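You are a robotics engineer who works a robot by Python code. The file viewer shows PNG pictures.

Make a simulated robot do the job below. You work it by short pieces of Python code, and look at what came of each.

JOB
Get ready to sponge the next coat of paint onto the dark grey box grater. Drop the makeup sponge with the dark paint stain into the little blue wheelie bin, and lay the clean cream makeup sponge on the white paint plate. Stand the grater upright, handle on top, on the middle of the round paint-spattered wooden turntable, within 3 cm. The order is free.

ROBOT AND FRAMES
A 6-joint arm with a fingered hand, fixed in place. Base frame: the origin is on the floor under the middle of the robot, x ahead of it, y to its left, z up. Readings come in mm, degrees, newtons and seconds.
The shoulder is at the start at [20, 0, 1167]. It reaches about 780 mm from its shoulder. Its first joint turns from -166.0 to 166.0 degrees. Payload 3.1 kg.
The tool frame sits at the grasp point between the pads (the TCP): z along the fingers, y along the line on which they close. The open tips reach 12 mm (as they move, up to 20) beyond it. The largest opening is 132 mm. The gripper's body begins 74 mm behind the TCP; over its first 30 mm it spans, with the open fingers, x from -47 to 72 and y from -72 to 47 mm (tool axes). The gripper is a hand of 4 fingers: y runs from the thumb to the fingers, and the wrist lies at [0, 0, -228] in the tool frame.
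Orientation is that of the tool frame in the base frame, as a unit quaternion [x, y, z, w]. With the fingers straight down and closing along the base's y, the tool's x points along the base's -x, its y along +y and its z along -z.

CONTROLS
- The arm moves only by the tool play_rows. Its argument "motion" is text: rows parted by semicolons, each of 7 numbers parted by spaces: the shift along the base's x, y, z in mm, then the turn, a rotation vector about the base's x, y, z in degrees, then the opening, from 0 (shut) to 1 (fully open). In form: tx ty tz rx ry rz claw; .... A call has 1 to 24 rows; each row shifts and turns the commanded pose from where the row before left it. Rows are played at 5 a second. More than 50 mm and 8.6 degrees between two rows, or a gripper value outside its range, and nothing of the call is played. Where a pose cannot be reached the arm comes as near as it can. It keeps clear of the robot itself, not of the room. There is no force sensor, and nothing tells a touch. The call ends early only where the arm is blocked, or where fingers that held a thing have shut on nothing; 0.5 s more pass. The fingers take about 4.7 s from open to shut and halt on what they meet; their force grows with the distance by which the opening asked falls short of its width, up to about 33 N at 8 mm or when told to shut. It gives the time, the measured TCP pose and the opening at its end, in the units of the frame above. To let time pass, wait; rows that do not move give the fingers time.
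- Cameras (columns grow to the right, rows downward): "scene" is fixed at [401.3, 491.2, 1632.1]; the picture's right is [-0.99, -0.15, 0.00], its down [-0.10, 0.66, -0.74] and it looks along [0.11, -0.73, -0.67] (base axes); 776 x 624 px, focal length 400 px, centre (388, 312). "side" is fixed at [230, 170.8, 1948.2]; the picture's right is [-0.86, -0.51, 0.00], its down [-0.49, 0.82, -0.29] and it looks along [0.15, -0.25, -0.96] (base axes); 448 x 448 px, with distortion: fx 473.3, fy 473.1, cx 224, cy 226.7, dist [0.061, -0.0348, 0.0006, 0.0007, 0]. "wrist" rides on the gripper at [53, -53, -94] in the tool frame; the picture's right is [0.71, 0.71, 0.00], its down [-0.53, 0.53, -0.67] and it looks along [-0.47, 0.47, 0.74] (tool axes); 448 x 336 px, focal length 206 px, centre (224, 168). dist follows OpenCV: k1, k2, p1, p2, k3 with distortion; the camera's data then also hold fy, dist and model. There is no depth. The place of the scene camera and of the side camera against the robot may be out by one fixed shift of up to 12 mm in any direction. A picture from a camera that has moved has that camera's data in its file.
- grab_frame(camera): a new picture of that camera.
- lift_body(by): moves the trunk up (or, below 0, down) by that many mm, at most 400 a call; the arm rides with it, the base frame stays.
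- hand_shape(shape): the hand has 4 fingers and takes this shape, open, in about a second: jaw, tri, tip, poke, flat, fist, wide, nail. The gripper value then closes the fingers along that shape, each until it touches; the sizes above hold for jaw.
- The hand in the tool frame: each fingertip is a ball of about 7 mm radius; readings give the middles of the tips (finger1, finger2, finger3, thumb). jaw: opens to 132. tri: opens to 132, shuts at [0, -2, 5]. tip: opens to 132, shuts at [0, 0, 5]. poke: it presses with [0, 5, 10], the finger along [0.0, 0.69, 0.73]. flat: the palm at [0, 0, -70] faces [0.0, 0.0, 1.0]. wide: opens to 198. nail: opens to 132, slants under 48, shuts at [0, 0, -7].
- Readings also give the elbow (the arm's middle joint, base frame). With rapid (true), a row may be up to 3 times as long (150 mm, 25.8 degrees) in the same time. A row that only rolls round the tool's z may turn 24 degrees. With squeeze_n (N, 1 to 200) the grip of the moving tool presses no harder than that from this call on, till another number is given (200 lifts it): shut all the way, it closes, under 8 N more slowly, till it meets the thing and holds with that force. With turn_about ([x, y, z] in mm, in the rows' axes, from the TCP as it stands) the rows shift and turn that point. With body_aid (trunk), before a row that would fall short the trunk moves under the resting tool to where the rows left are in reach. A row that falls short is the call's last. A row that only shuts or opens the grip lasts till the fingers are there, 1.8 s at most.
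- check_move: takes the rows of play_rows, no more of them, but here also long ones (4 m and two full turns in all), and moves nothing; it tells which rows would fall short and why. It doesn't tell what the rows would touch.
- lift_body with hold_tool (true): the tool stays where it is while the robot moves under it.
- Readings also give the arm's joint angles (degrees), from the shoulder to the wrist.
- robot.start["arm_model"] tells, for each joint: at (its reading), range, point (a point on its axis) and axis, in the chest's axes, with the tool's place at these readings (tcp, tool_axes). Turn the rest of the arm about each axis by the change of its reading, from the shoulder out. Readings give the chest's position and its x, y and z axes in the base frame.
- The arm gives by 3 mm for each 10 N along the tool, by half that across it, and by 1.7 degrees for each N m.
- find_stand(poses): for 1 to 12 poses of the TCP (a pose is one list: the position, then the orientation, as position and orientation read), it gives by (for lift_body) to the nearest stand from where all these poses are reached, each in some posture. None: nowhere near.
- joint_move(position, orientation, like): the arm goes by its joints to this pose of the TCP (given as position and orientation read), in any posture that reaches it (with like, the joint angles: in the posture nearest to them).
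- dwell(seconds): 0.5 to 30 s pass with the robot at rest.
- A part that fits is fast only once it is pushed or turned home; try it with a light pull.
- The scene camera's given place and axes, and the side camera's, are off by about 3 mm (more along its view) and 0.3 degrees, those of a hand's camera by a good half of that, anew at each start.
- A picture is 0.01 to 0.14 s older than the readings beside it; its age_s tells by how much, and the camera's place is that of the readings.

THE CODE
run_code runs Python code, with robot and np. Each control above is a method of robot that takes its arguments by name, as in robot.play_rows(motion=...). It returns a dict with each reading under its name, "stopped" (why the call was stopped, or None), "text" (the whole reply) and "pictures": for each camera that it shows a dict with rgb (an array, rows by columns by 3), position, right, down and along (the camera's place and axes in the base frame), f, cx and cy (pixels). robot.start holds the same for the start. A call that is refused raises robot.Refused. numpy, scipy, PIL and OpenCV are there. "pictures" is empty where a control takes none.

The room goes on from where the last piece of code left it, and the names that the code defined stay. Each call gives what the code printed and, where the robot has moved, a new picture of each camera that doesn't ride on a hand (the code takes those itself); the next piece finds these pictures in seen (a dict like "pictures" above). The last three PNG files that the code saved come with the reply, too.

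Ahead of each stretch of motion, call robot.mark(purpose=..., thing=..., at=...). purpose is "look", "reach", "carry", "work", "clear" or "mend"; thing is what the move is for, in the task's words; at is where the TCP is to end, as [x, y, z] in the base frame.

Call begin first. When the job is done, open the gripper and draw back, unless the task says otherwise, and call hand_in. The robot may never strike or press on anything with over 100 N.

Request:
begin()

```text
The code runs in /workdir/runs/start0.
time: 0.0
position: [208.3, -264.0, 1316.9]
orientation: [0.0, 1.0, 0.001, 0.0]
opening: 131.7
shape: jaw
fingertips: [[71.9, -0.3, 4.4], [0.3, 72.4, 4.2], [-71.9, 0.0, 4.6], [0.5, -73.6, 5.0]]
joint angles: [54.6, 9.0, 0.0, 63.6, 0.0, 107.4, -144.5]
elbow: [64.9, -62.1, 1432.5]
trunk travel left (down, up): [-292.0, 94.0]
chest position: [1.7, 0.3, 1166.6]
chest axes: [[1.0, -0.0002, -0.0005], [0.0002, 1.0, -0.0001], [0.0005, 0.0001, 1.0]]
at 0 s; pictures: scene, side
```

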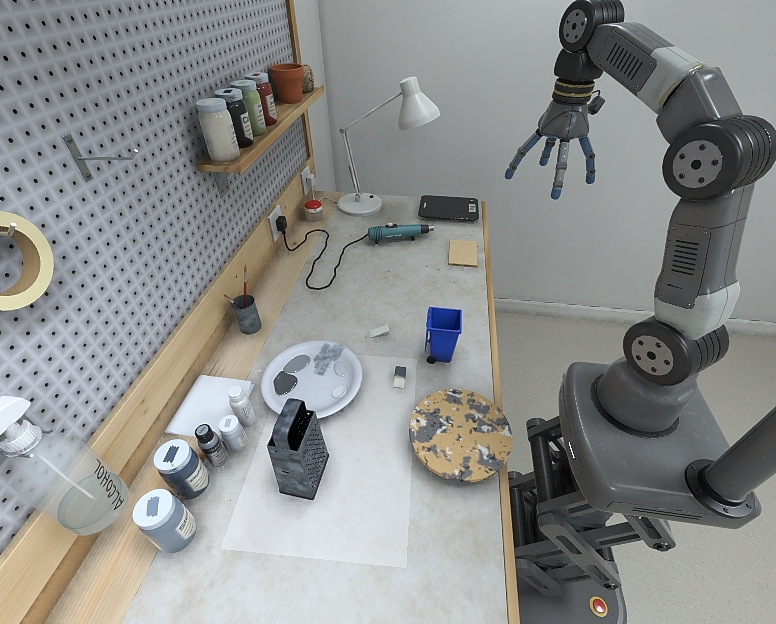

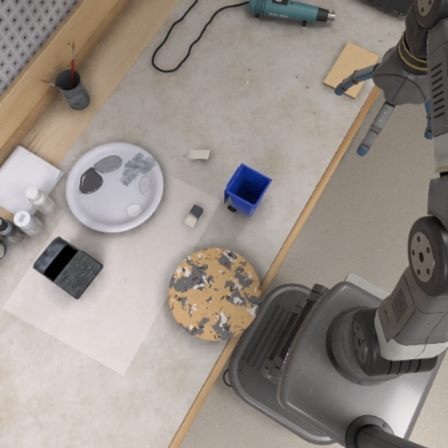

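```python
import json, cv2
from PIL import Image
s=robot.start
for k,v in s.items():
    if k!='pictures': print(k, v)
for c,p in s['pictures'].items():
    print(c,{k:v for k,v in p.items() if k!='rgb'})
def crop(p,box,sc,name):
    im=Image.fromarray(p['rgb']).crop(box); im=im.resize((im.width*sc,im.height*sc),Image.BICUBIC); im.save(name)
P=s['pictures']
crop(P['scene'],(240,290,530,520),4,'a.png')
crop(P['side'],(20,120,290,360),4,'b.png')
w=robot.grab_frame(camera='wrist')
print({k:v for k,v in w['pictures']['wrist'].items() if k!='rgb'})
crop(w['pictures']['wrist'],(0,0,448,336),2,'c.png')
```

```text
stopped None
text time: 0.0
position: [208.3, -264.0, 1316.9]
orientation: [0.0, 1.0, 0.001, 0.0]
opening: 131.7
shape: jaw
fingertips: [[71.9, -0.3, 4.4], [0.3, 72.4, 4.2], [-71.9, 0.0, 4.6], [0.5, -73.6, 5.0]]
joint angles: [54.6, 9.0, 0.0, 63.6, 0.0, 107.4, -144.5]
elbow: [64.9, -62.1, 1432.5]
trunk travel left (down, up): [-292.0, 94.0]
chest position: [1.7, 0.3, 1166.6]
chest axes: [[1.0, -0.0002, -0.0005], [0.0002, 1.0, -0.0001], [0.0005, 0.0001, 1.0]]
time 0.0
position [208.3, -264.0, 1316.9]
orientation [0.0, 1.0, 0.001, 0.0]
opening 131.7
shape jaw
fingertips [[71.9, -0.3, 4.4], [0.3, 72.4, 4.2], [-71.9, 0.0, 4.6], [0.5, -73.6, 5.0]]
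joint angles [54.6, 9.0, 0.0, 63.6, 0.0, 107.4, -144.5]
elbow [64.9, -62.1, 1432.5]
trunk travel left (down, up) [-292.0, 94.0]
chest position [1.7, 0.3, 1166.6]
chest axes [[1.0, -0.0002, -0.0005], [0.0002, 1.0, -0.0001], [0.0005, 0.0001, 1.0]]
arm_model {'at': [54.56, 8.98, 0.0, 63.64, -0.01, 107.38, -144.55], 'range': [[-164.0, 164.0], [-84.0, 118.0], [0.0, 0.0], [2.0, 147.0], [-164.0, 164.0], [-115.0, 115.0], [-172.0, 172.0]], 'point': [[19.5, -0.1, -150.4], [19.4, -0.2, 0.7], [26.8, -10.7, 82.1], [63.4, -62.2, 266.8], [105.4, -121.3, 324.7], [207.1, -264.2, 379.7], [207.1, -264.2, 309.7]], 'axis': [[0.0005, 0.0001, -1.0], [0.8147, 0.5799, 0.0005], [0.0, 0.0, 0.0], [0.8147, 0.5799, 0.0005], [0.5532, -0.7775, 0.2989], [0.8147, 0.5799, 0.0004], [0.0005, 0.0001, -1.0]], 'slides': [False, False, False, False, False, False, False], 'tcp': [207.2, -264.2, 151.8], 'tool_axes': [[-1.0, 0.0002, -0.0005], [0.0002, 1.0, 0.0001], [0.0005, 0.0001, -1.0]]}
scene {'position': array([ 401.3,  491.2, 1632.1]), 'right': array([-0.9891, -0.1474,  0.    ]), 'down': array([-0.0988,  0.6632, -0.7419]), 'along': array([ 0.1093, -0.7338, -0.6705]), 'f': 399.6, 'cx': 388.0, 'cy': 312.0, 'age_s': 0.027}
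wrist {'position': array([ 156.3, -317.6, 1411.7]), 'right': array([-7.055e-01,  7.087e-01, -4.000e-04]), 'down': array([0.5273, 0.5254, 0.6678]), 'along': array([ 0.4734,  0.471 , -0.7444]), 'f': 206.5, 'cx': 224.0, 'cy': 168.0, 'age_s': 0.048}
side {'position': array([ 230. ,  170.8, 1948.2]), 'right': array([-0.8608, -0.509 ,  0.    ]), 'down': array([-0.4869,  0.8234, -0.2914]), 'along': array([ 0.1483, -0.2508, -0.9566]), 'f': 473.3, 'cx': 224.0, 'cy': 226.7, 'fy': 473.1, 'dist': array([ 0.061 , -0.0348,  0.0006,  0.0007,  0.    ]), 'model': 'radial', 'age_s': 0.043}
{'position': array([ 156.3, -317.6, 1411.7]), 'right': array([-7.055e-01,  7.087e-01, -4.000e-04]), 'down': array([0.5273, 0.5254, 0.6678]), 'along': array([ 0.4734,  0.471 , -0.7444]), 'f': 206.5, 'cx': 224.0, 'cy': 168.0, 'age_s': 0.048}
at 0 s; pictures: a.png, b.png, c.png
```

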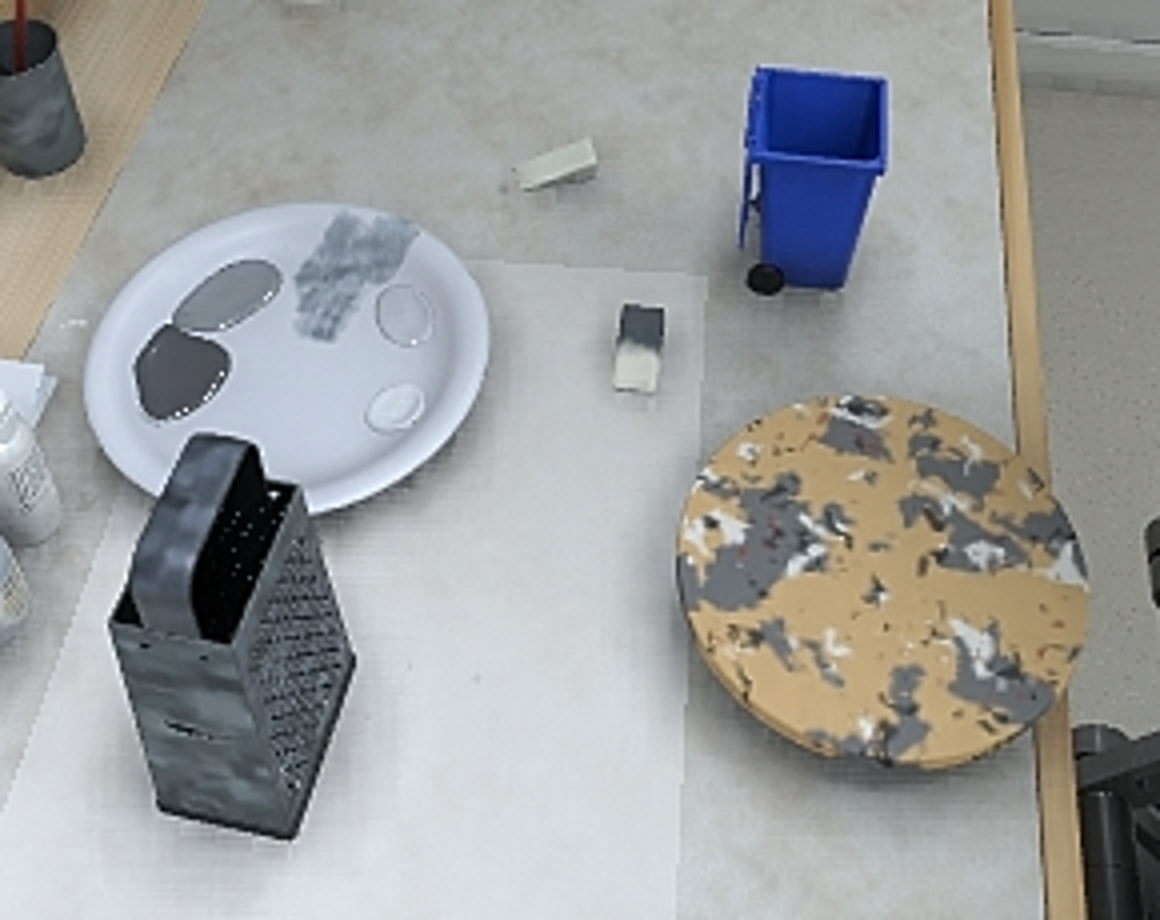

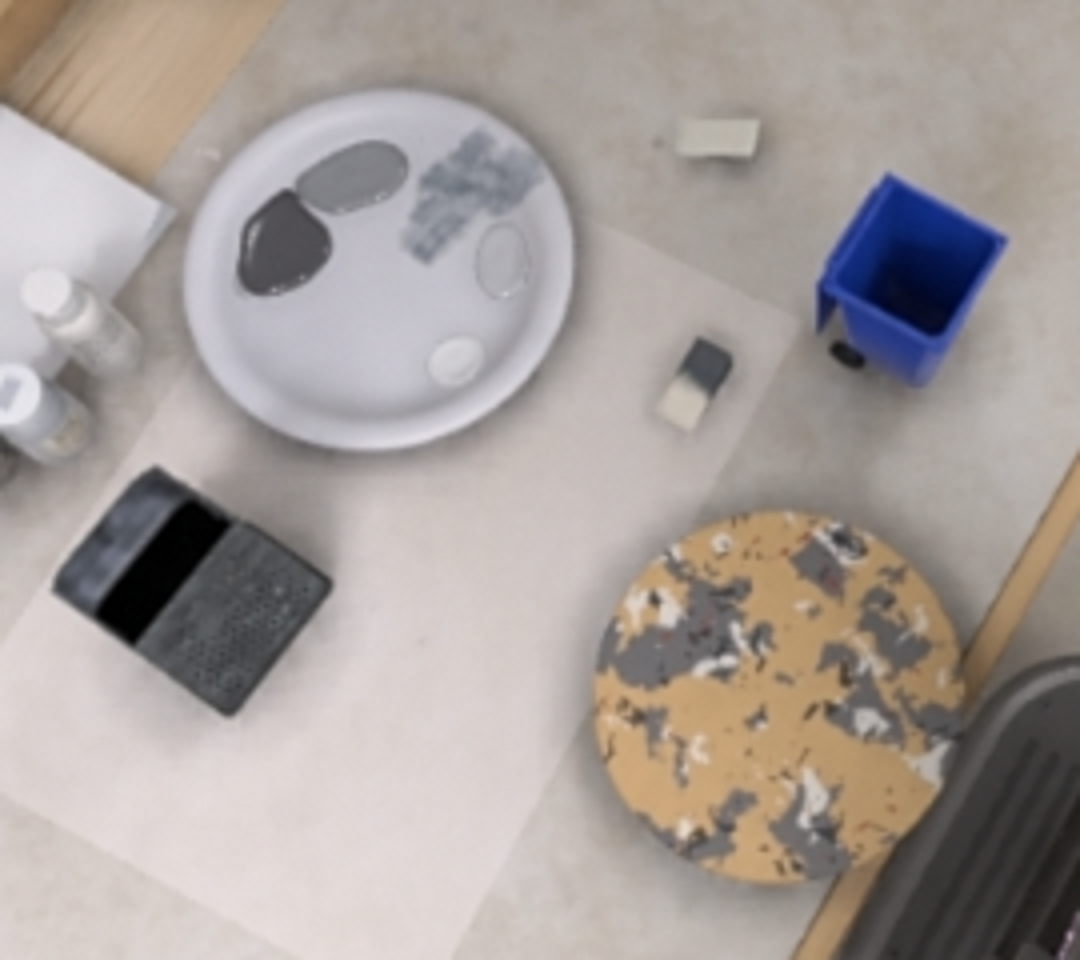

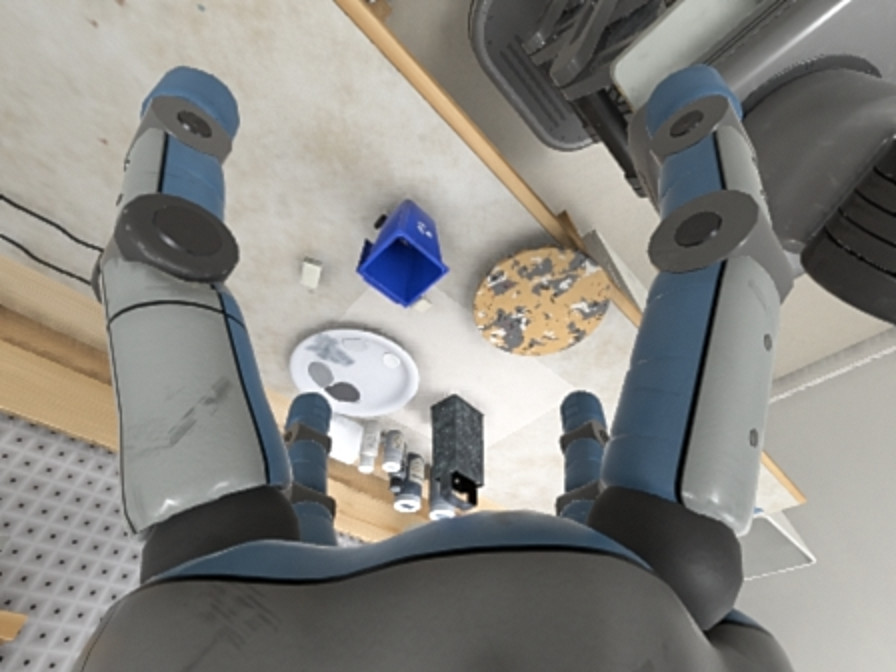

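```python
from scipy.spatial.transform import Rotation as R
from PIL import ImageDraw
def ray(p,u,v):
    if 'dist' in p:
        K=np.array([[p['f'],0,p['cx']],[0,p['fy'],p['cy']],[0,0,1]])
        x,y=cv2.undistortPoints(np.array([[[u,v]]],float),K,np.array(p['dist']))[0,0]
    else: x,y=(u-p['cx'])/p['f'],(v-p['cy'])/p['f']
    d=p['right']*x+p['down']*y+p['along']
    return np.array(p['position'],float),d/np.linalg.norm(d)
def proj(p,X):
    d=np.array(X,float)-p['position']; z=d@p['along']; x=d@p['right']/z; y=d@p['down']/z
    if 'dist' in p:
        k1,k2,p1,p2,k3=p['dist']; r=x*x+y*y; s=1+k1*r+k2*r*r+k3*r**3
        x,y=x*s+2*p1*x*y+p2*(r+2*x*x), y*s+p1*(r+2*y*y)+2*p2*x*y
        return np.array([p['f']*x+p['cx'],p['fy']*y+p['cy']])
    return np.array([p['f']*x+p['cx'],p['f']*y+p['cy']])
def tri(*obs):
    A=np.zeros((3,3));b=np.zeros(3)
    for p,uv in obs:
        o,d=ray(p,*uv);M=np.eye(3)-np.outer(d,d);A+=M;b+=M@o
    X=np.linalg.solve(A,b)
    return X.round(1),[ (proj(p,X)-uv).round(1).tolist() for p,uv in obs]
def onz(p,uv,z):
    o,d=ray(p,*uv);return (o+d*(z-o[2])/d[2]).round(1)
def gcrop(p,box,sc,step=10,pts=()):
    x0,y0,x1,y1=box
    im=Image.fromarray(p['rgb']).crop(box); im=im.resize((im.width*sc,im.height*sc),Image.BICUBIC)
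    d=ImageDraw.Draw(im)
    for x in range(-(-x0//step)*step,x1,step):
        X=(x-x0+.5)*sc; d.line([(X,0),(X,7)],fill=(255,0,0)); d.text((X+2,7),str(x),fill=(255,0,0))
        for y in range(-(-y0//step)*step,y1,step):
            Y=(y-y0+.5)*sc; d.ellipse([X-1,Y-1,X+1,Y+1],fill=(255,0,0))
    for y in range(-(-y0//step)*step,y1,step):
        Y=(y-y0+.5)*sc; d.line([(0,Y),(7,Y)],fill=(255,0,0)); d.text((8,Y-4),str(y),fill=(255,0,0))
    for q in pts:
        u,v=proj(p,q);X=(u-x0+.5)*sc;Y=(v-y0+.5)*sc
        d.ellipse([X-3,Y-3,X+3,Y+3],outline=(0,255,0))
    return im
def hcat(ims,name):
    W=sum(i.width for i in ims);H=max(i.height for i in ims);o=Image.new('RGB',(W,H));x=0
    for i in ims:o.paste(i,(x,0));x+=i.width
    o.save(name)
def avg(cam,n=8):
    ps=[robot.grab_frame(camera=cam)['pictures'][cam] for _ in range(n)]
    p=dict(ps[-1]);p['rgb']=np.mean([q['rgb'].astype(float) for q in ps],0).round().astype(np.uint8);return p
S0=avg('scene',4);D0=avg('side',4);W0=avg('wrist',4)
gcrop(S0,(355,295,475,400),9).save('a.png')
gcrop(D0,(175,135,280,235),9).save('b.png')
gcrop(W0,(140,90,250,170),9).save('c.png')
```

```text
at 0 s; pictures: a.png, b.png, c.png
```

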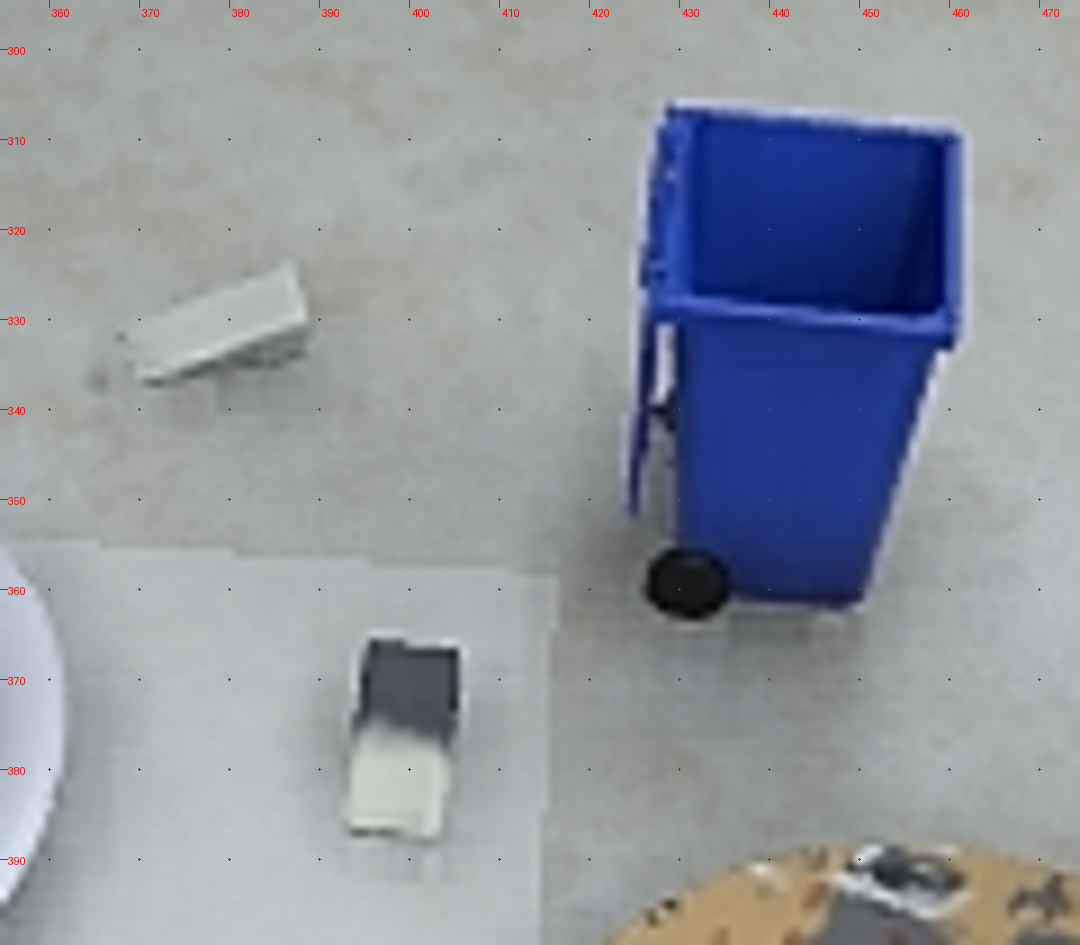

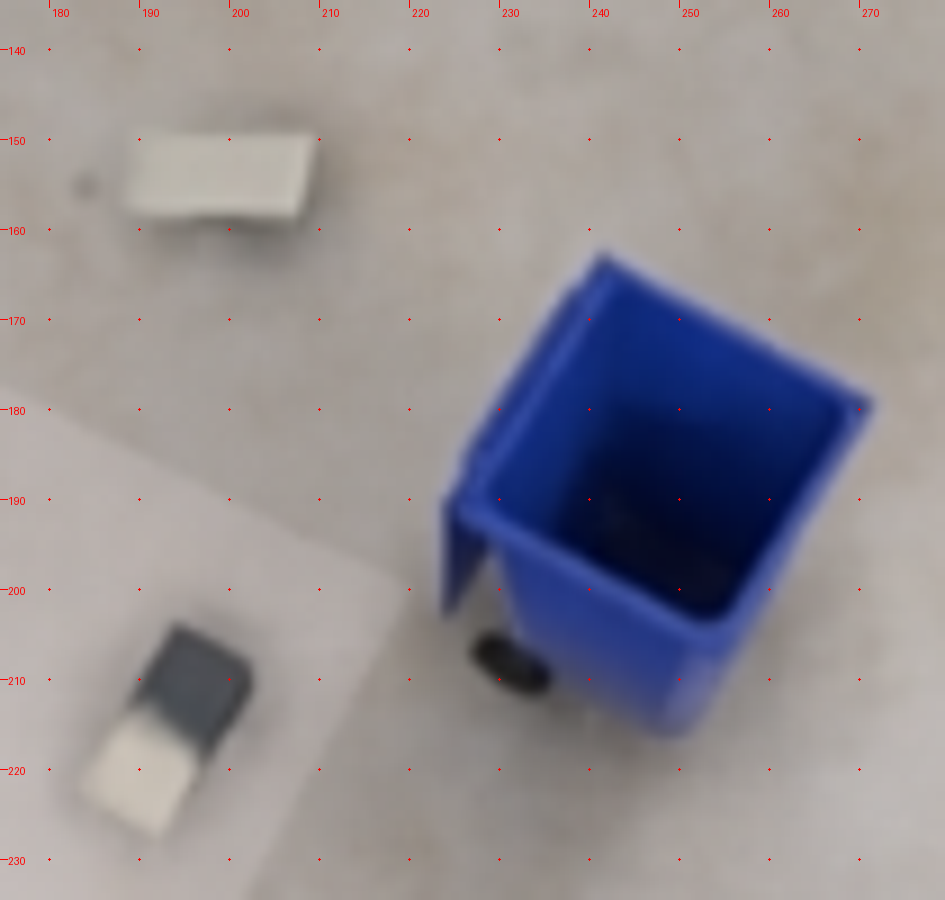

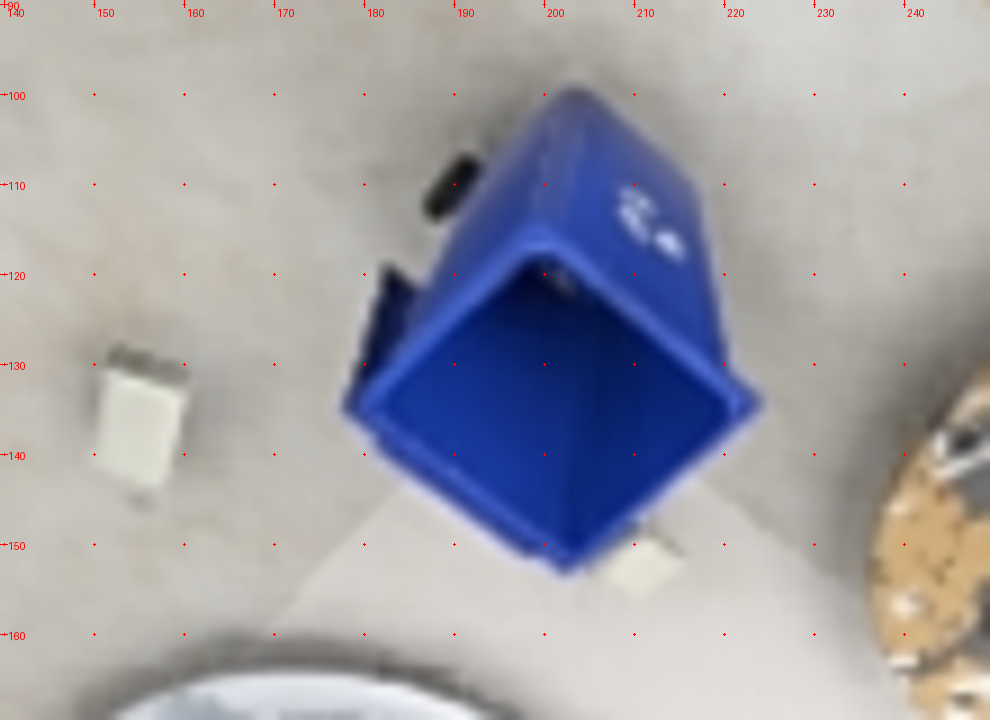

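```python
F={
'bin far +x':[(428.8,306),(241.5,162.3),(177.5,135)],
'bin far -x':[(461.3,309),(272,179.3),(199.5,114.3)],
'bin near -x':[(460.5,331.5),(255,207),(224.3,134.3)],
'bin near +x':[(426.5,328.5),(224.5,190.5),(202.5,153.5)],
'clean thick far':[(386.8,323.8),(209.7,149.3),(151.2,130.5)],
'clean thick near':[(388.7,330),(207.7,158.5),(160.3,132.6)],
'clean thin near':[(370,337.2),(188,158.3),(157.7,144)],
'clean thin far':[(368.5,331.3),(190,149.3),(149.7,141.5)],
}
for k,v in F.items():
    print(k,tri((S0,v[0]),(D0,v[1]),(W0,v[2])),tri((S0,v[0]),(D0,v[1]))[0])
print('paper corner',tri((S0,(416.3,358.5)),(D0,(220,200))))
G={'dirty far +x':[(395.3,365.5),(194,203.7)],'dirty far -x':[(405.7,366.3),(202.7,208.5)],'dirty near -x':[(403.3,387.8),(192,227.5)],'dirty near +x':[(392.7,386.7),(183.5,222.5)]}
for k,v in G.items(): print(k,tri((S0,v[0]),(D0,v[1])))
gcrop(S0,(250,390,345,510),8).save('a.png')
gcrop(D0,(25,225,115,310),10).save('b.png')
gcrop(W0,(200,185,260,265),11).save('c.png')
```

```text
bin far +x (array([ 411.5, -213.8, 1019.7]), [[-0.5, -0.1], [1.0, 1.4], [-1.1, 0.5]]) [ 412.6 -214.6 1019.9]
bin far -x (array([ 336.8, -212. , 1021.9]), [[-0.4, -0.2], [0.9, 1.2], [-0.9, 0.5]]) [ 337.7 -212.7 1022. ]
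bin near -x (array([ 336.9, -140.7, 1019.2]), [[-0.3, -0.2], [1.1, 1.5], [-1.2, 0.6]]) [ 338.3 -141.6 1019.1]
bin near +x (array([ 410.9, -139.8, 1019.3]), [[-0.4, -0.4], [0.6, 1.4], [-0.7, 0.2]]) [ 411.9 -141.7 1017.4]
clean thick far (array([ 515.4, -246.8,  917.3]), [[-0.4, -0.4], [0.4, 1.2], [-0.6, 0.1]]) [ 516.5 -249.1  915. ]
clean thick near (array([ 506.7, -224.9,  915.6]), [[-0.2, 0.1], [0.9, 1.2], [-1.0, 0.5]]) [ 507.9 -225.5  916.6]
clean thin near (array([ 552.3, -205.6,  903.7]), [[-0.3, -0.3], [0.4, 1.0], [-0.4, 0.1]]) [ 553.3 -207.5  901.7]
clean thin far (array([ 560.7, -227.6,  903.4]), [[-0.5, -0.7], [0.2, 1.2], [-0.3, -0.1]]) [ 562.2 -231.4  898.4]
paper corner (array([ 430.9, -154.4,  901.2]), [[-1.1, -0.6], [0.9, 1.0]])
dirty far +x (array([ 475.8, -111.5,  916.9]), [[-0.8, -0.4], [0.6, 0.7]])
dirty far -x (array([ 451.7, -111. ,  919. ]), [[-0.9, -0.5], [0.7, 0.8]])
dirty near -x (array([451.9, -63.4, 900.8]), [[-1.3, -0.7], [0.9, 1.1]])
dirty near +x (array([475.9, -64.3, 898.9]), [[-1.1, -0.6], [0.9, 1.0]])
at 0 s; pictures: a.png, b.png, c.png
```

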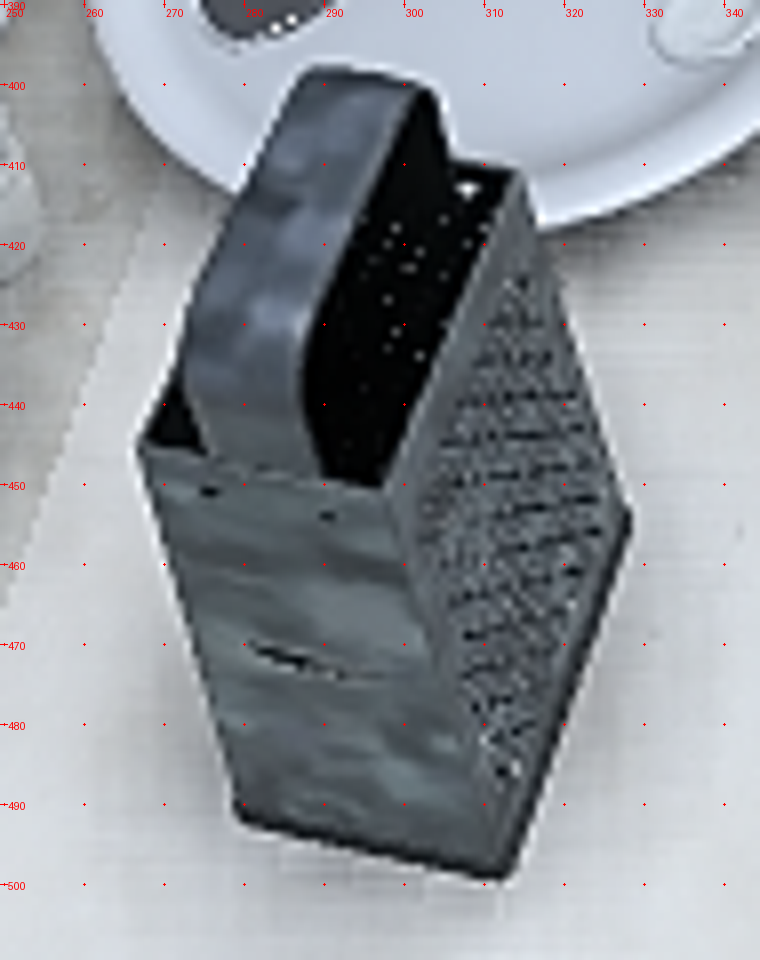

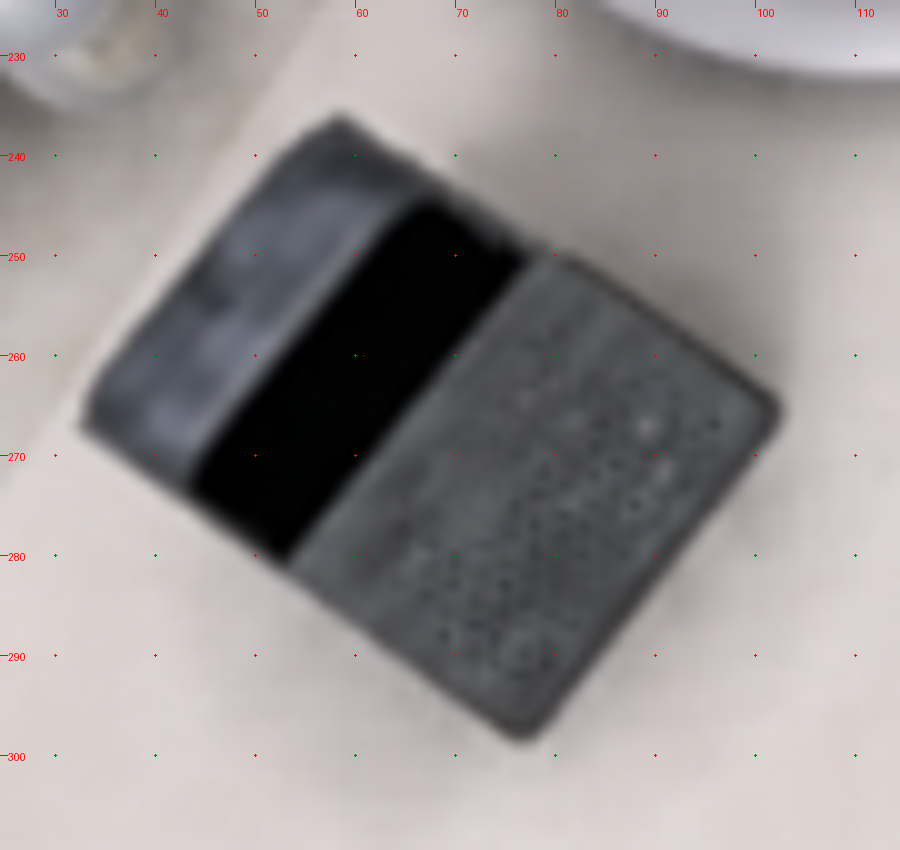

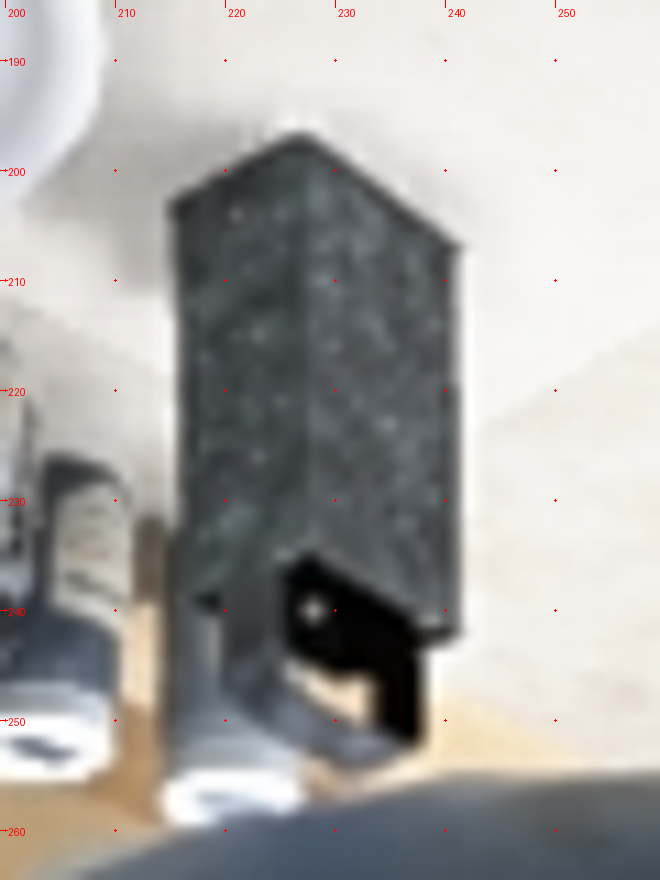

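```python
H={
'gr bot -x -y':[(328.8,454),(103.3,265.5),(227,196)],
'gr bot -x +y':[(312.8,500.3),(76.7,299.7),(241.7,206.8)],
'gr top -x -y':[(314,410.5),(78,249.7),(227.5,234.5)],
'gr top -x +y':[(297.3,450.7),(53,281.5),(241.3,242)],
}
for k,v in H.items():
    print(k,tri((S0,v[0]),(D0,v[1]),(W0,v[2])),tri((S0,v[0]),(D0,v[1]))[0])
print('top +x +y',onz(S0,(266.7,445),1070),'bot +x +y',onz(S0,(278.7,492.5),901),'bot +x -y',onz(W0,(214.7,203),901))
def tool2base(r,q): return np.array(r['position'])+R.from_quat(r['orientation']).apply(q)
tips=[tool2base(s,t) for t in s['fingertips']]
print(tips,[proj(S0,t) for t in tips],[proj(D0,t) for t in tips])
hcat([gcrop(S0,(495,140,605,210),6,pts=tips),gcrop(D0,(325,70,448,165),6,pts=tips)],'a.png')
hcat([gcrop(S0,(400,380,520,495),6),gcrop(D0,(160,240,270,350),6)],'b.png')
gcrop(W0,(228,115,315,185),10).save('c.png')
```

```text
gr bot -x -y (array([577. , 115.1, 898.4]), [[-0.9, -1.1], [0.6, 1.7], [-0.3, -0.0]]) [579.1 113.1 892.7]
gr bot -x +y (array([583.3, 206.5, 896.9]), [[-1.2, -0.8], [1.0, 1.3], [-0.2, 0.1]]) [584.2 205.9 895.3]
gr top -x -y (array([ 584.7,  122.2, 1054.2]), [[-0.8, -0.7], [0.9, 1.8], [-0.6, 0.2]]) [ 586.6  120.6 1051.3]
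gr top -x +y (array([ 590.2,  196. , 1050.6]), [[-0.7, -0.4], [1.0, 1.5], [-0.6, 0.3]]) [ 591.9  195.  1049. ]
top +x +y [ 632.1  204.3 1070. ] bot +x +y [645.  204.8 901. ] bot +x -y [637.3 109.7 901. ]
[array([ 136.4       , -264.29119941, 1312.4994088 ]), array([ 208.        , -191.59174481, 1312.84480826]), array([ 280.2       , -263.99080001, 1312.3000092 ]), array([ 207.8       , -337.58985281, 1311.75281015])] [array([589.69772062, 183.5617655 ]), array([556.04564338, 198.63577954]), array([510.25561364, 178.88710199]), array([544.26705517, 166.0415014 ])] [array([429.75335995, 140.01476815]), array([363.35085525, 156.52605216]), array([341.22628406,  97.07589687]), array([405.75959661,  81.46079471])]
at 0 s; pictures: a.png, b.png, c.png
```

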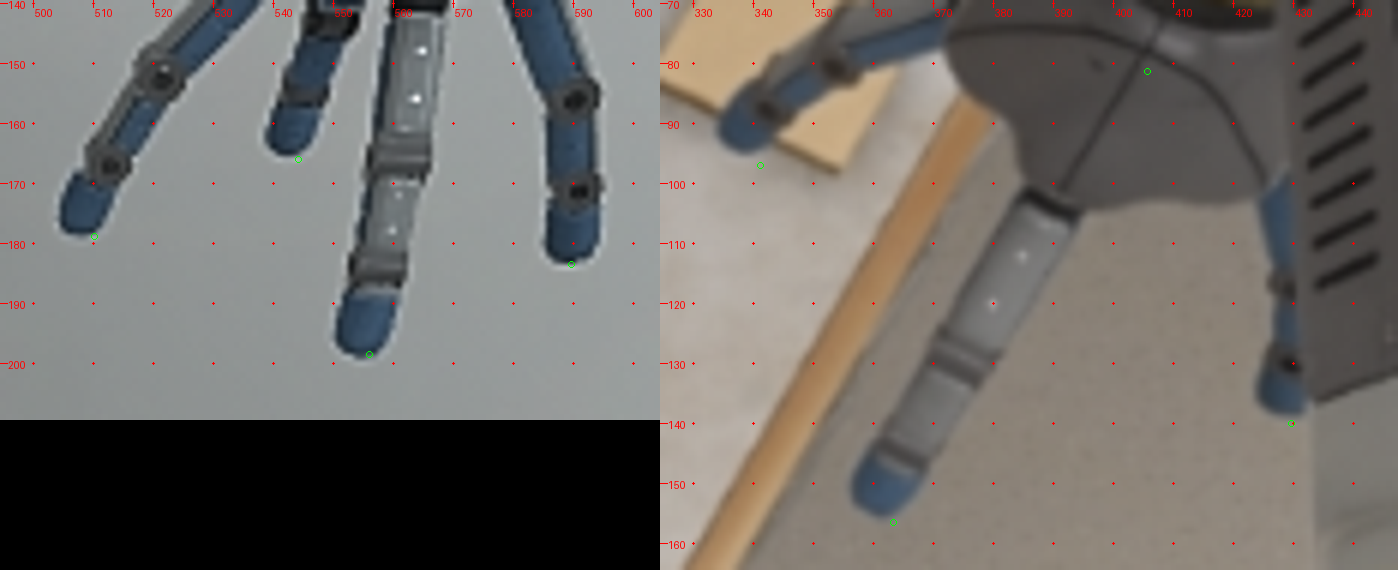

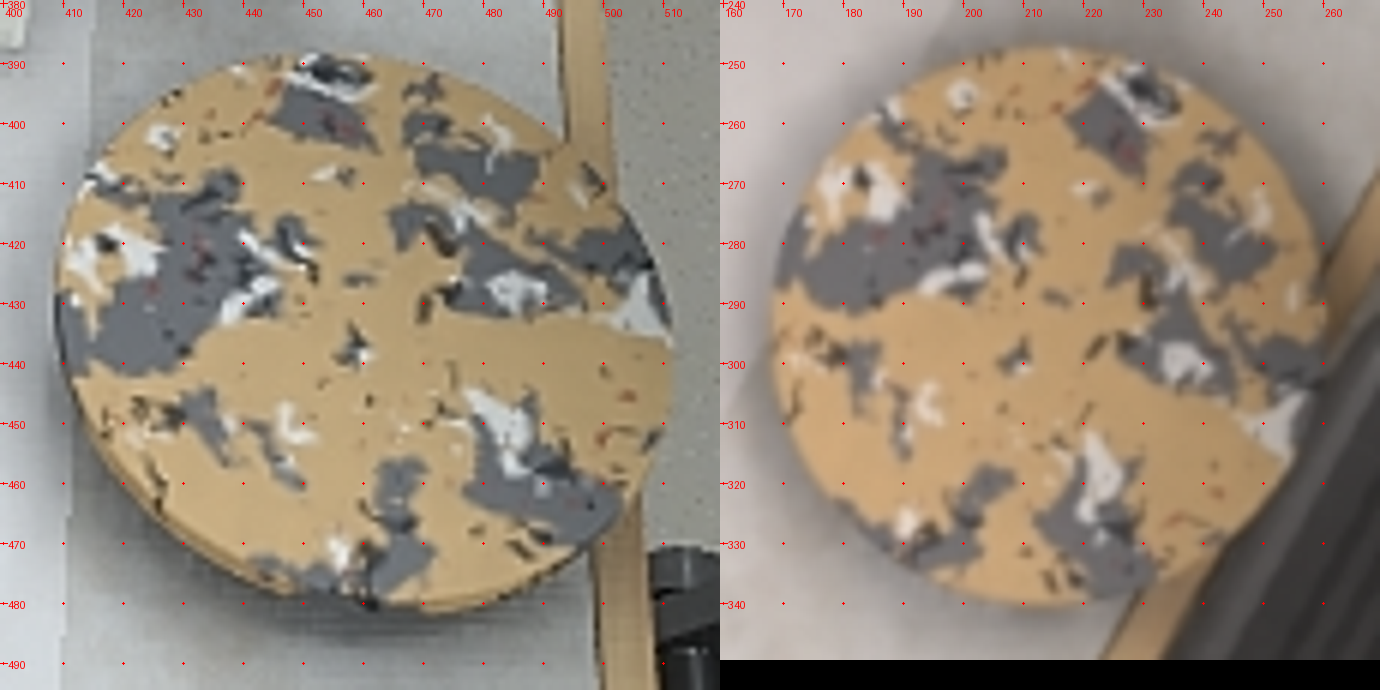

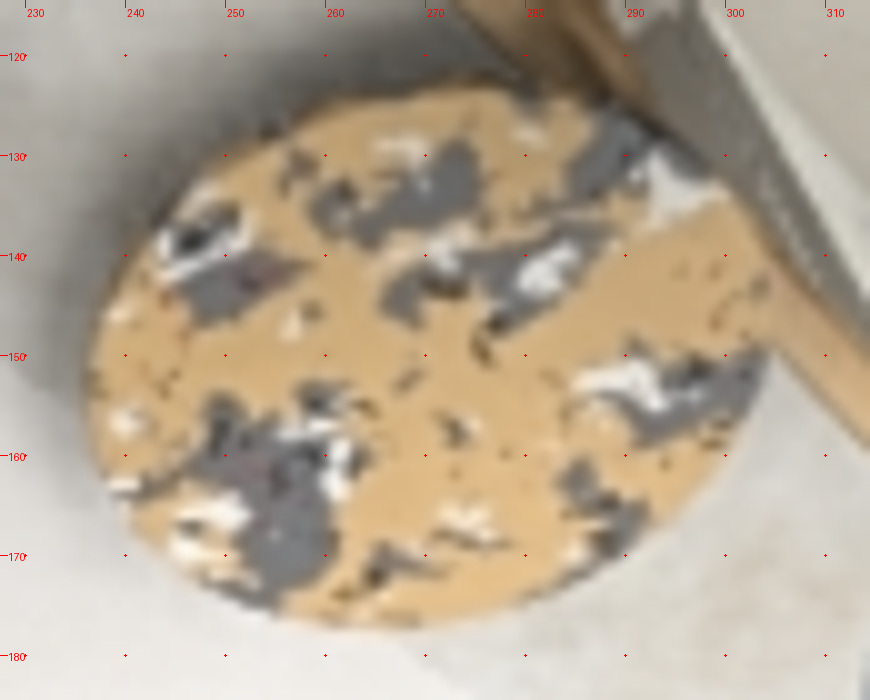

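```python
from scipy.optimize import least_squares
T={'tt dark':[(417.3,420.3),(183,269.3),(246.3,167.3)],
'tt white':[(485.5,427.7),(237,300),(282,141.5)],
'tt mid':[(458.3,437.3),(209,298.7),(273,157.5)],
'tt grey':[(459.3,425.8),(215.5,288.8),(268.3,152.5)],
'tt w2':[(426.3,402.3),(199.7,255.3),(240,156.7)],
'tt d2':[(453,391),(229,254),(246.6,138.6)],
'tt d3':[(470.3,430.6),(222.3,297),(275.7,149.5)],
'tt w3':[(455.8,471),(190.7,326.3),(284.8,169.8)]}
ALL={**F,**H,**T,**G}
tipS=[(589.7,179.4),(554.8,194.8),(507.9,174.9),(542.3,161.8)]
tipD=[(428.6,133.8),(361.5,150.5),(338.7,90.3)]
def adj(p,dp,dr):
    q=dict(p);Rm=R.from_rotvec(np.radians(dr))
    q['position']=np.array(p['position'])+dp
    for k in('right','down','along'):q[k]=Rm.apply(p[k])
    q['cx']=p['cx']-.5;q['cy']=p['cy']-.5
    return q
keys=list(ALL)
X0=np.array([tri(*zip([S0,D0,W0],ALL[k]))[0] for k in keys])
def cams(x): return [adj(S0,x[0:3]+x[3:6],x[6:9]),adj(D0,x[0:3]+x[9:12],x[12:15]),adj(W0,x[15:18],x[18:21])]
def res(x):
    C=cams(x);X=x[21:].reshape(-1,3);r=[x[0:3]/6,x[3:6]/3,x[6:9]/.25,x[9:12]/3,x[12:15]/.25,x[15:18]/1.5,x[18:21]/.15]
    for k,Xi in zip(keys,X):
        for c,uv in zip(C,ALL[k]): r.append((proj(c,Xi)-uv)/.4)
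    for t,uv in zip(tips,tipS): r.append((proj(C[0],t)-uv)/.8)
    for t,uv in zip(tips,tipD): r.append((proj(C[1],t)-uv)/1.)
    return np.concatenate(r)
o=least_squares(res,np.r_[np.zeros(21),X0.ravel()])
cal=o.x[:21];print(cal.reshape(-1,3).round(2),o.cost,len(o.fun))
for k,Xi in zip(keys,o.x[21:].reshape(-1,3)):print(k,Xi.round(1))
Sc,Dc,Wc=cams(o.x)
print(o.fun[-14:].round(1))
```

```text
[[-4.56 -0.27 -6.52]
 [ 1.2  -2.58 -1.47]
 [-0.09 -0.27 -0.16]
 [-2.34  2.51 -0.16]
 [ 0.05 -0.08  0.06]
 [-1.04  0.54 -0.89]
 [ 0.11  0.18  0.06]] 17.011524085607896 171
bin far +x [ 406.9 -209.7 1018.2]
bin far -x [ 332.7 -208.  1019.6]
bin near -x [ 332.9 -136.8 1017.4]
bin near +x [ 406.3 -135.8 1018.1]
clean thick far [ 509.7 -242.2  917.3]
clean thick near [ 501.2 -220.4  915.8]
clean thin near [ 546.1 -201.1  904.2]
clean thin far [ 554.4 -223.1  903.7]
gr bot -x -y [570.5 117.6 900.6]
gr bot -x +y [576.1 208.2 901.1]
gr top -x -y [ 578.   124.7 1055.2]
gr top -x +y [ 583.3  197.8 1052.8]
tt dark [407.2  38.  930.4]
tt white [273.2  35.6 930.2]
tt mid [325.6  64.2 930.6]
tt grey [324.2  38.9 930.9]
tt w2 [392.5  -7.3 930.3]
tt d2 [338.1 -42.7 931.1]
tt d3 [302.8  46.2 930.1]
tt w3 [329.  132.4 930.2]
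dirty far +x [ 469.5 -106.2  918.6]
dirty far -x [ 445.7 -105.9  920.2]
dirty near -x [445.9 -58.6 902.5]
dirty near +x [469.7 -59.3 901. ]
[-1.3 -0.1 -0.  -0.4  0.7  0.3  0.6  0.5 -0.1  0.2  0.   0.1  0.7  0.6]
at 0 s; pictures: none, as the robot has not moved
```

```python
def circ(P):
    P=np.array(P)[:,:2];A=np.c_[2*P,np.ones(len(P))];c=np.linalg.lstsq(A,(P**2).sum(1),rcond=None)[0]
    return c[:2].round(1),np.sqrt(c[2]+c[0]**2+c[1]**2).round(1)
print('tt',circ([onz(Dc,uv,930.5) for uv in [(214,247),(167.7,294),(212,340.3),(260.5,292),(181,261),(246,259),(181,326),(244,329)]]))
print('tt',circ([onz(Sc,uv,930.5) for uv in [(453,388.5),(409.5,427),(511.5,439),(470,480.5),(421,401),(493,403),(427,464)]]))
def ortho(p,z,x0,x1,y0,y1,sc=3):
    xs=np.arange(x1,x0,-1/sc);ys=np.arange(y1,y0,-1/sc)
    Y,X=np.meshgrid(ys,xs);Pn=np.stack([X,Y,np.full_like(X,z)],-1)
    uv=proj(p,Pn)
    im=Image.fromarray(cv2.remap(p['rgb'],uv[0].astype(np.float32),uv[1].astype(np.float32),cv2.INTER_CUBIC));d=ImageDraw.Draw(im)
    st=20 if sc<5 else 10
    for x in range(-(-x0//st)*st,x1,st):
        d.text((0,(x1-x)*sc-4),str(x),fill=(255,0,0))
        for y in range(-(-y0//st)*st,y1,st):
            U,V=(y1-y)*sc,(x1-x)*sc;d.ellipse([U-1,V-1,U+1,V+1],fill=(255,0,0))
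    for y in range(-(-y0//st)*st,y1,st): d.text(((y1-y)*sc-8,0),str(y),fill=(255,0,0))
    return im
hcat([ortho(Sc,905,500,780,-190,80,2.5),ortho(Dc,905,500,780,-190,80,2.5)],'a.png')
hcat([ortho(Sc,1088,560,660,100,220,5),ortho(Dc,1088,560,660,100,220,5),ortho(Wc,1088,560,660,100,220,5)],'b.png')
print('top +x +y',onz(Sc,(266.7,445),1054),'bot +x +y',onz(Sc,(278.7,492.5),901),'bot +x -y',onz(Wc,(214.7,203),901))
print('handle foot',onz(Sc,(275.3,446.5),1054),onz(Sc,(289.7,449.3),1054),onz(Sc,(305.7,409.5),1054))
```

```text
tt (array([323.4,  45.9]), np.float64(99.5))
tt (array([322.5,  48. ]), np.float64(98.9))
top +x +y [ 633.4  195.6 1054. ] bot +x +y [640.9 203.3 901. ] bot +x -y [633.6 114.  901. ]
handle foot [ 619.3  196.2 1054. ] [ 595.6  197.5 1054. ] [ 592.4  124.1 1054. ]
at 0 s; pictures: a.png, b.png
```

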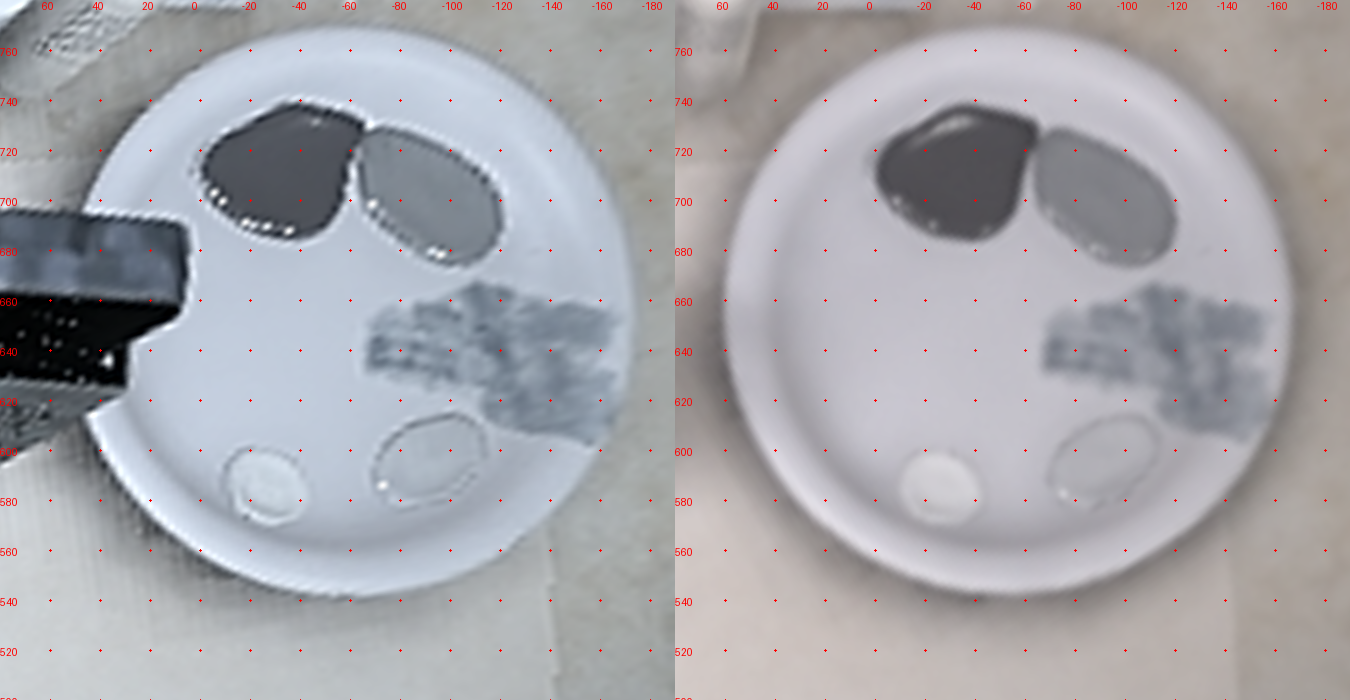

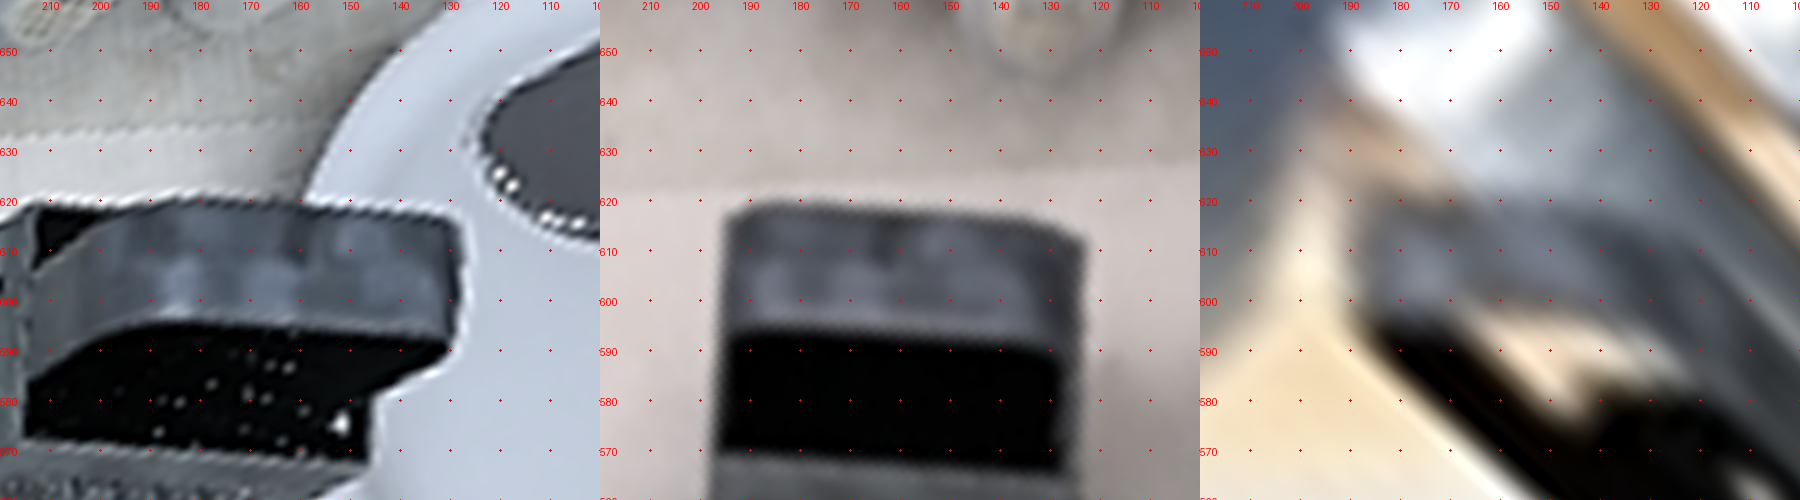

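```python
robot.mark(purpose='reach',thing='makeup sponge with the dark paint stain',at=[458,-94,921])
r=robot.hand_shape(shape='tip');print(r['text'])
R0=R.from_quat([0,1,0,0])
def ori(psi,lean=0,az=0):
    a=np.radians(az);ax=np.array([np.sin(a),-np.cos(a),0])
    return R.from_rotvec(ax*np.radians(lean))*R.from_euler('z',psi,degrees=True)*R0
print(ori(0,20,0).apply([0,0,1]))
def pose(p,Q): return [float(v) for v in p]+[float(v) for v in Q.as_quat()]
tests={'dirty':pose([458,-94,921],ori(-90)),'bin':pose([370,-173,1050],ori(-135)),
'clean0':pose([517,-226,921],ori(-157)),'clean4':pose([517,-226,921],ori(-157,4,0)),
'plate15':pose([626,-35,928],ori(-93,15,-3)),'plate17':pose([626,-35,928],ori(-93,17,-3)),'plate20':pose([626,-35,928],ori(-93,20,-3)),
'gr18':pose([601,161,1082],ori(-4,18,-4)),'gr22':pose([601,161,1082],ori(-4,22,-4)),'gr26':pose([601,161,1082],ori(-4,26,-4)),'gr26up':pose([590,161,1140],ori(-4,26,-4)),
'tt':pose([319,47,1112],ori(-4,24,-4))}
for k,v in tests.items():
    print(k,robot.find_stand(poses=[v])['text'])
```

```text
time: 0.9
position: [208.1, -264.0, 1317.1]
orientation: [0.0, 1.0, 0.001, -0.001]
opening: 131.8
shape: tip
fingertips: [[94.6, -0.1, -8.1], [0.3, 72.4, 4.2], [-95.3, -0.2, -7.7], [0.5, -73.6, 5.0]]
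joint angles: [54.6, 9.0, 0.0, 63.6, 0.0, 107.4, -144.6]
elbow: [64.9, -62.1, 1432.5]
trunk travel left (down, up): [-292.0, 94.0]
chest position: [1.7, 0.3, 1166.6]
chest axes: [[1.0, 0.0, -0.0005], [0.0, 1.0, -0.0001], [0.0005, 0.0001, 1.0]]
[ 0.34202014  0.         -0.93969262]
dirty by: 0.0
bin by: 0.0
clean0 by: None
clean4 by: None
plate15 by: None
plate17 by: None
plate20 by: None
gr18 by: None
gr22 by: None
gr26 by: None
gr26up by: None
tt by: 0.0
at 1 s; pictures: scene, side
```

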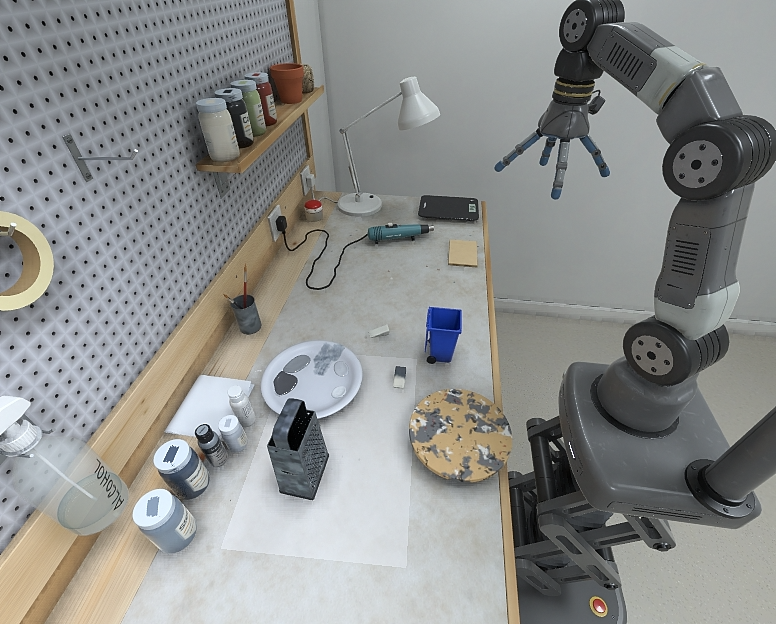

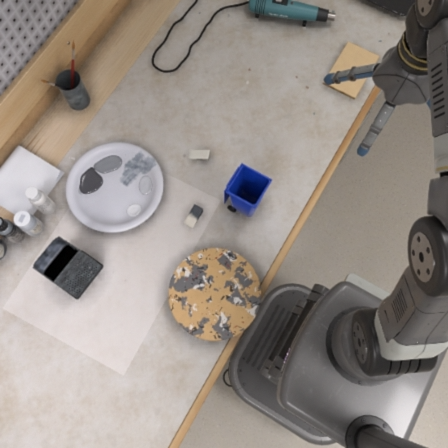

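```python
cur_p=np.array(r['position']);cur_Q=R.from_quat(r['orientation'])
def chk(wps,show=True):
    p,Q=cur_p,cur_Q;rows=[]
    for p2,Q2 in wps:
        rv=np.degrees((Q2*Q.inv()).as_rotvec());d=np.array(p2)-p
        rows.append(' '.join('%.2f'%v for v in [*d,*rv,.5]));p,Q=np.array(p2,float),Q2
    o=robot.check_move(motion='; '.join(rows))
    if show:print(o['text'])
    return o
for name,p,psi,az in [('clean',[517,-226,921],-157,-24),('clean',[517,-226,921],23,-24),('plate',[626,-35,928],-93,-3),('plate',[600,-35,928],-93,-3),('gr',[601,161,1082],-4,-4),('gr',[601,161,1082],-4,15)]:
    for lean in range(0,70,2):
        o=robot.find_stand(poses=[pose(p,ori(psi,lean,az))])
        if o['by'] is not None: print(name,p,psi,az,lean,o['by']);break
chk([([458,-94,1000],ori(0)),([517,-226,921],ori(23))])
chk([([458,-94,1000],ori(0)),([517,-226,921],ori(23,5,-24))])
chk([([458,-94,1000],ori(-90)),([626,-35,928],ori(-93,20,-3))])
chk([([458,-94,1200],ori(0)),([601,161,1082],ori(-4,26,-4))])
```

```text
clean [517, -226, 921] -157 -24 8 0.0
clean [517, -226, 921] 23 -24 8 0.0
plate [626, -35, 928] -93 -3 24 0.0
plate [600, -35, 928] -93 -3 16 0.0
gr [601, 161, 1082] -4 -4 28 0.0
gr [601, 161, 1082] -4 15 26 0.0
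every row is in reach
fingertips at the last pose, as now bent (base frame): [[429.0, -263.0, 929.0], [489.0, -160.0, 917.0], [604.0, -189.0, 930.0], [545.0, -293.0, 917.0]]
every row is in reach
fingertips at the last pose, as now bent (base frame): [[429.0, -263.0, 924.0], [489.0, -160.0, 912.0], [603.0, -188.0, 935.0], [546.0, -293.0, 921.0]]
every row is in reach
fingertips at the last pose, as now bent (base frame): [[628.0, 60.0, 936.0], [695.0, -39.0, 948.0], [618.0, -130.0, 936.0], [559.0, -31.0, 899.0]]
every row is in reach
fingertips at the last pose, as now bent (base frame): [[512.0, 167.0, 1048.0], [608.0, 233.0, 1078.0], [682.0, 155.0, 1132.0], [598.0, 88.0, 1078.0]]
at 1 s; pictures: scene, side
```

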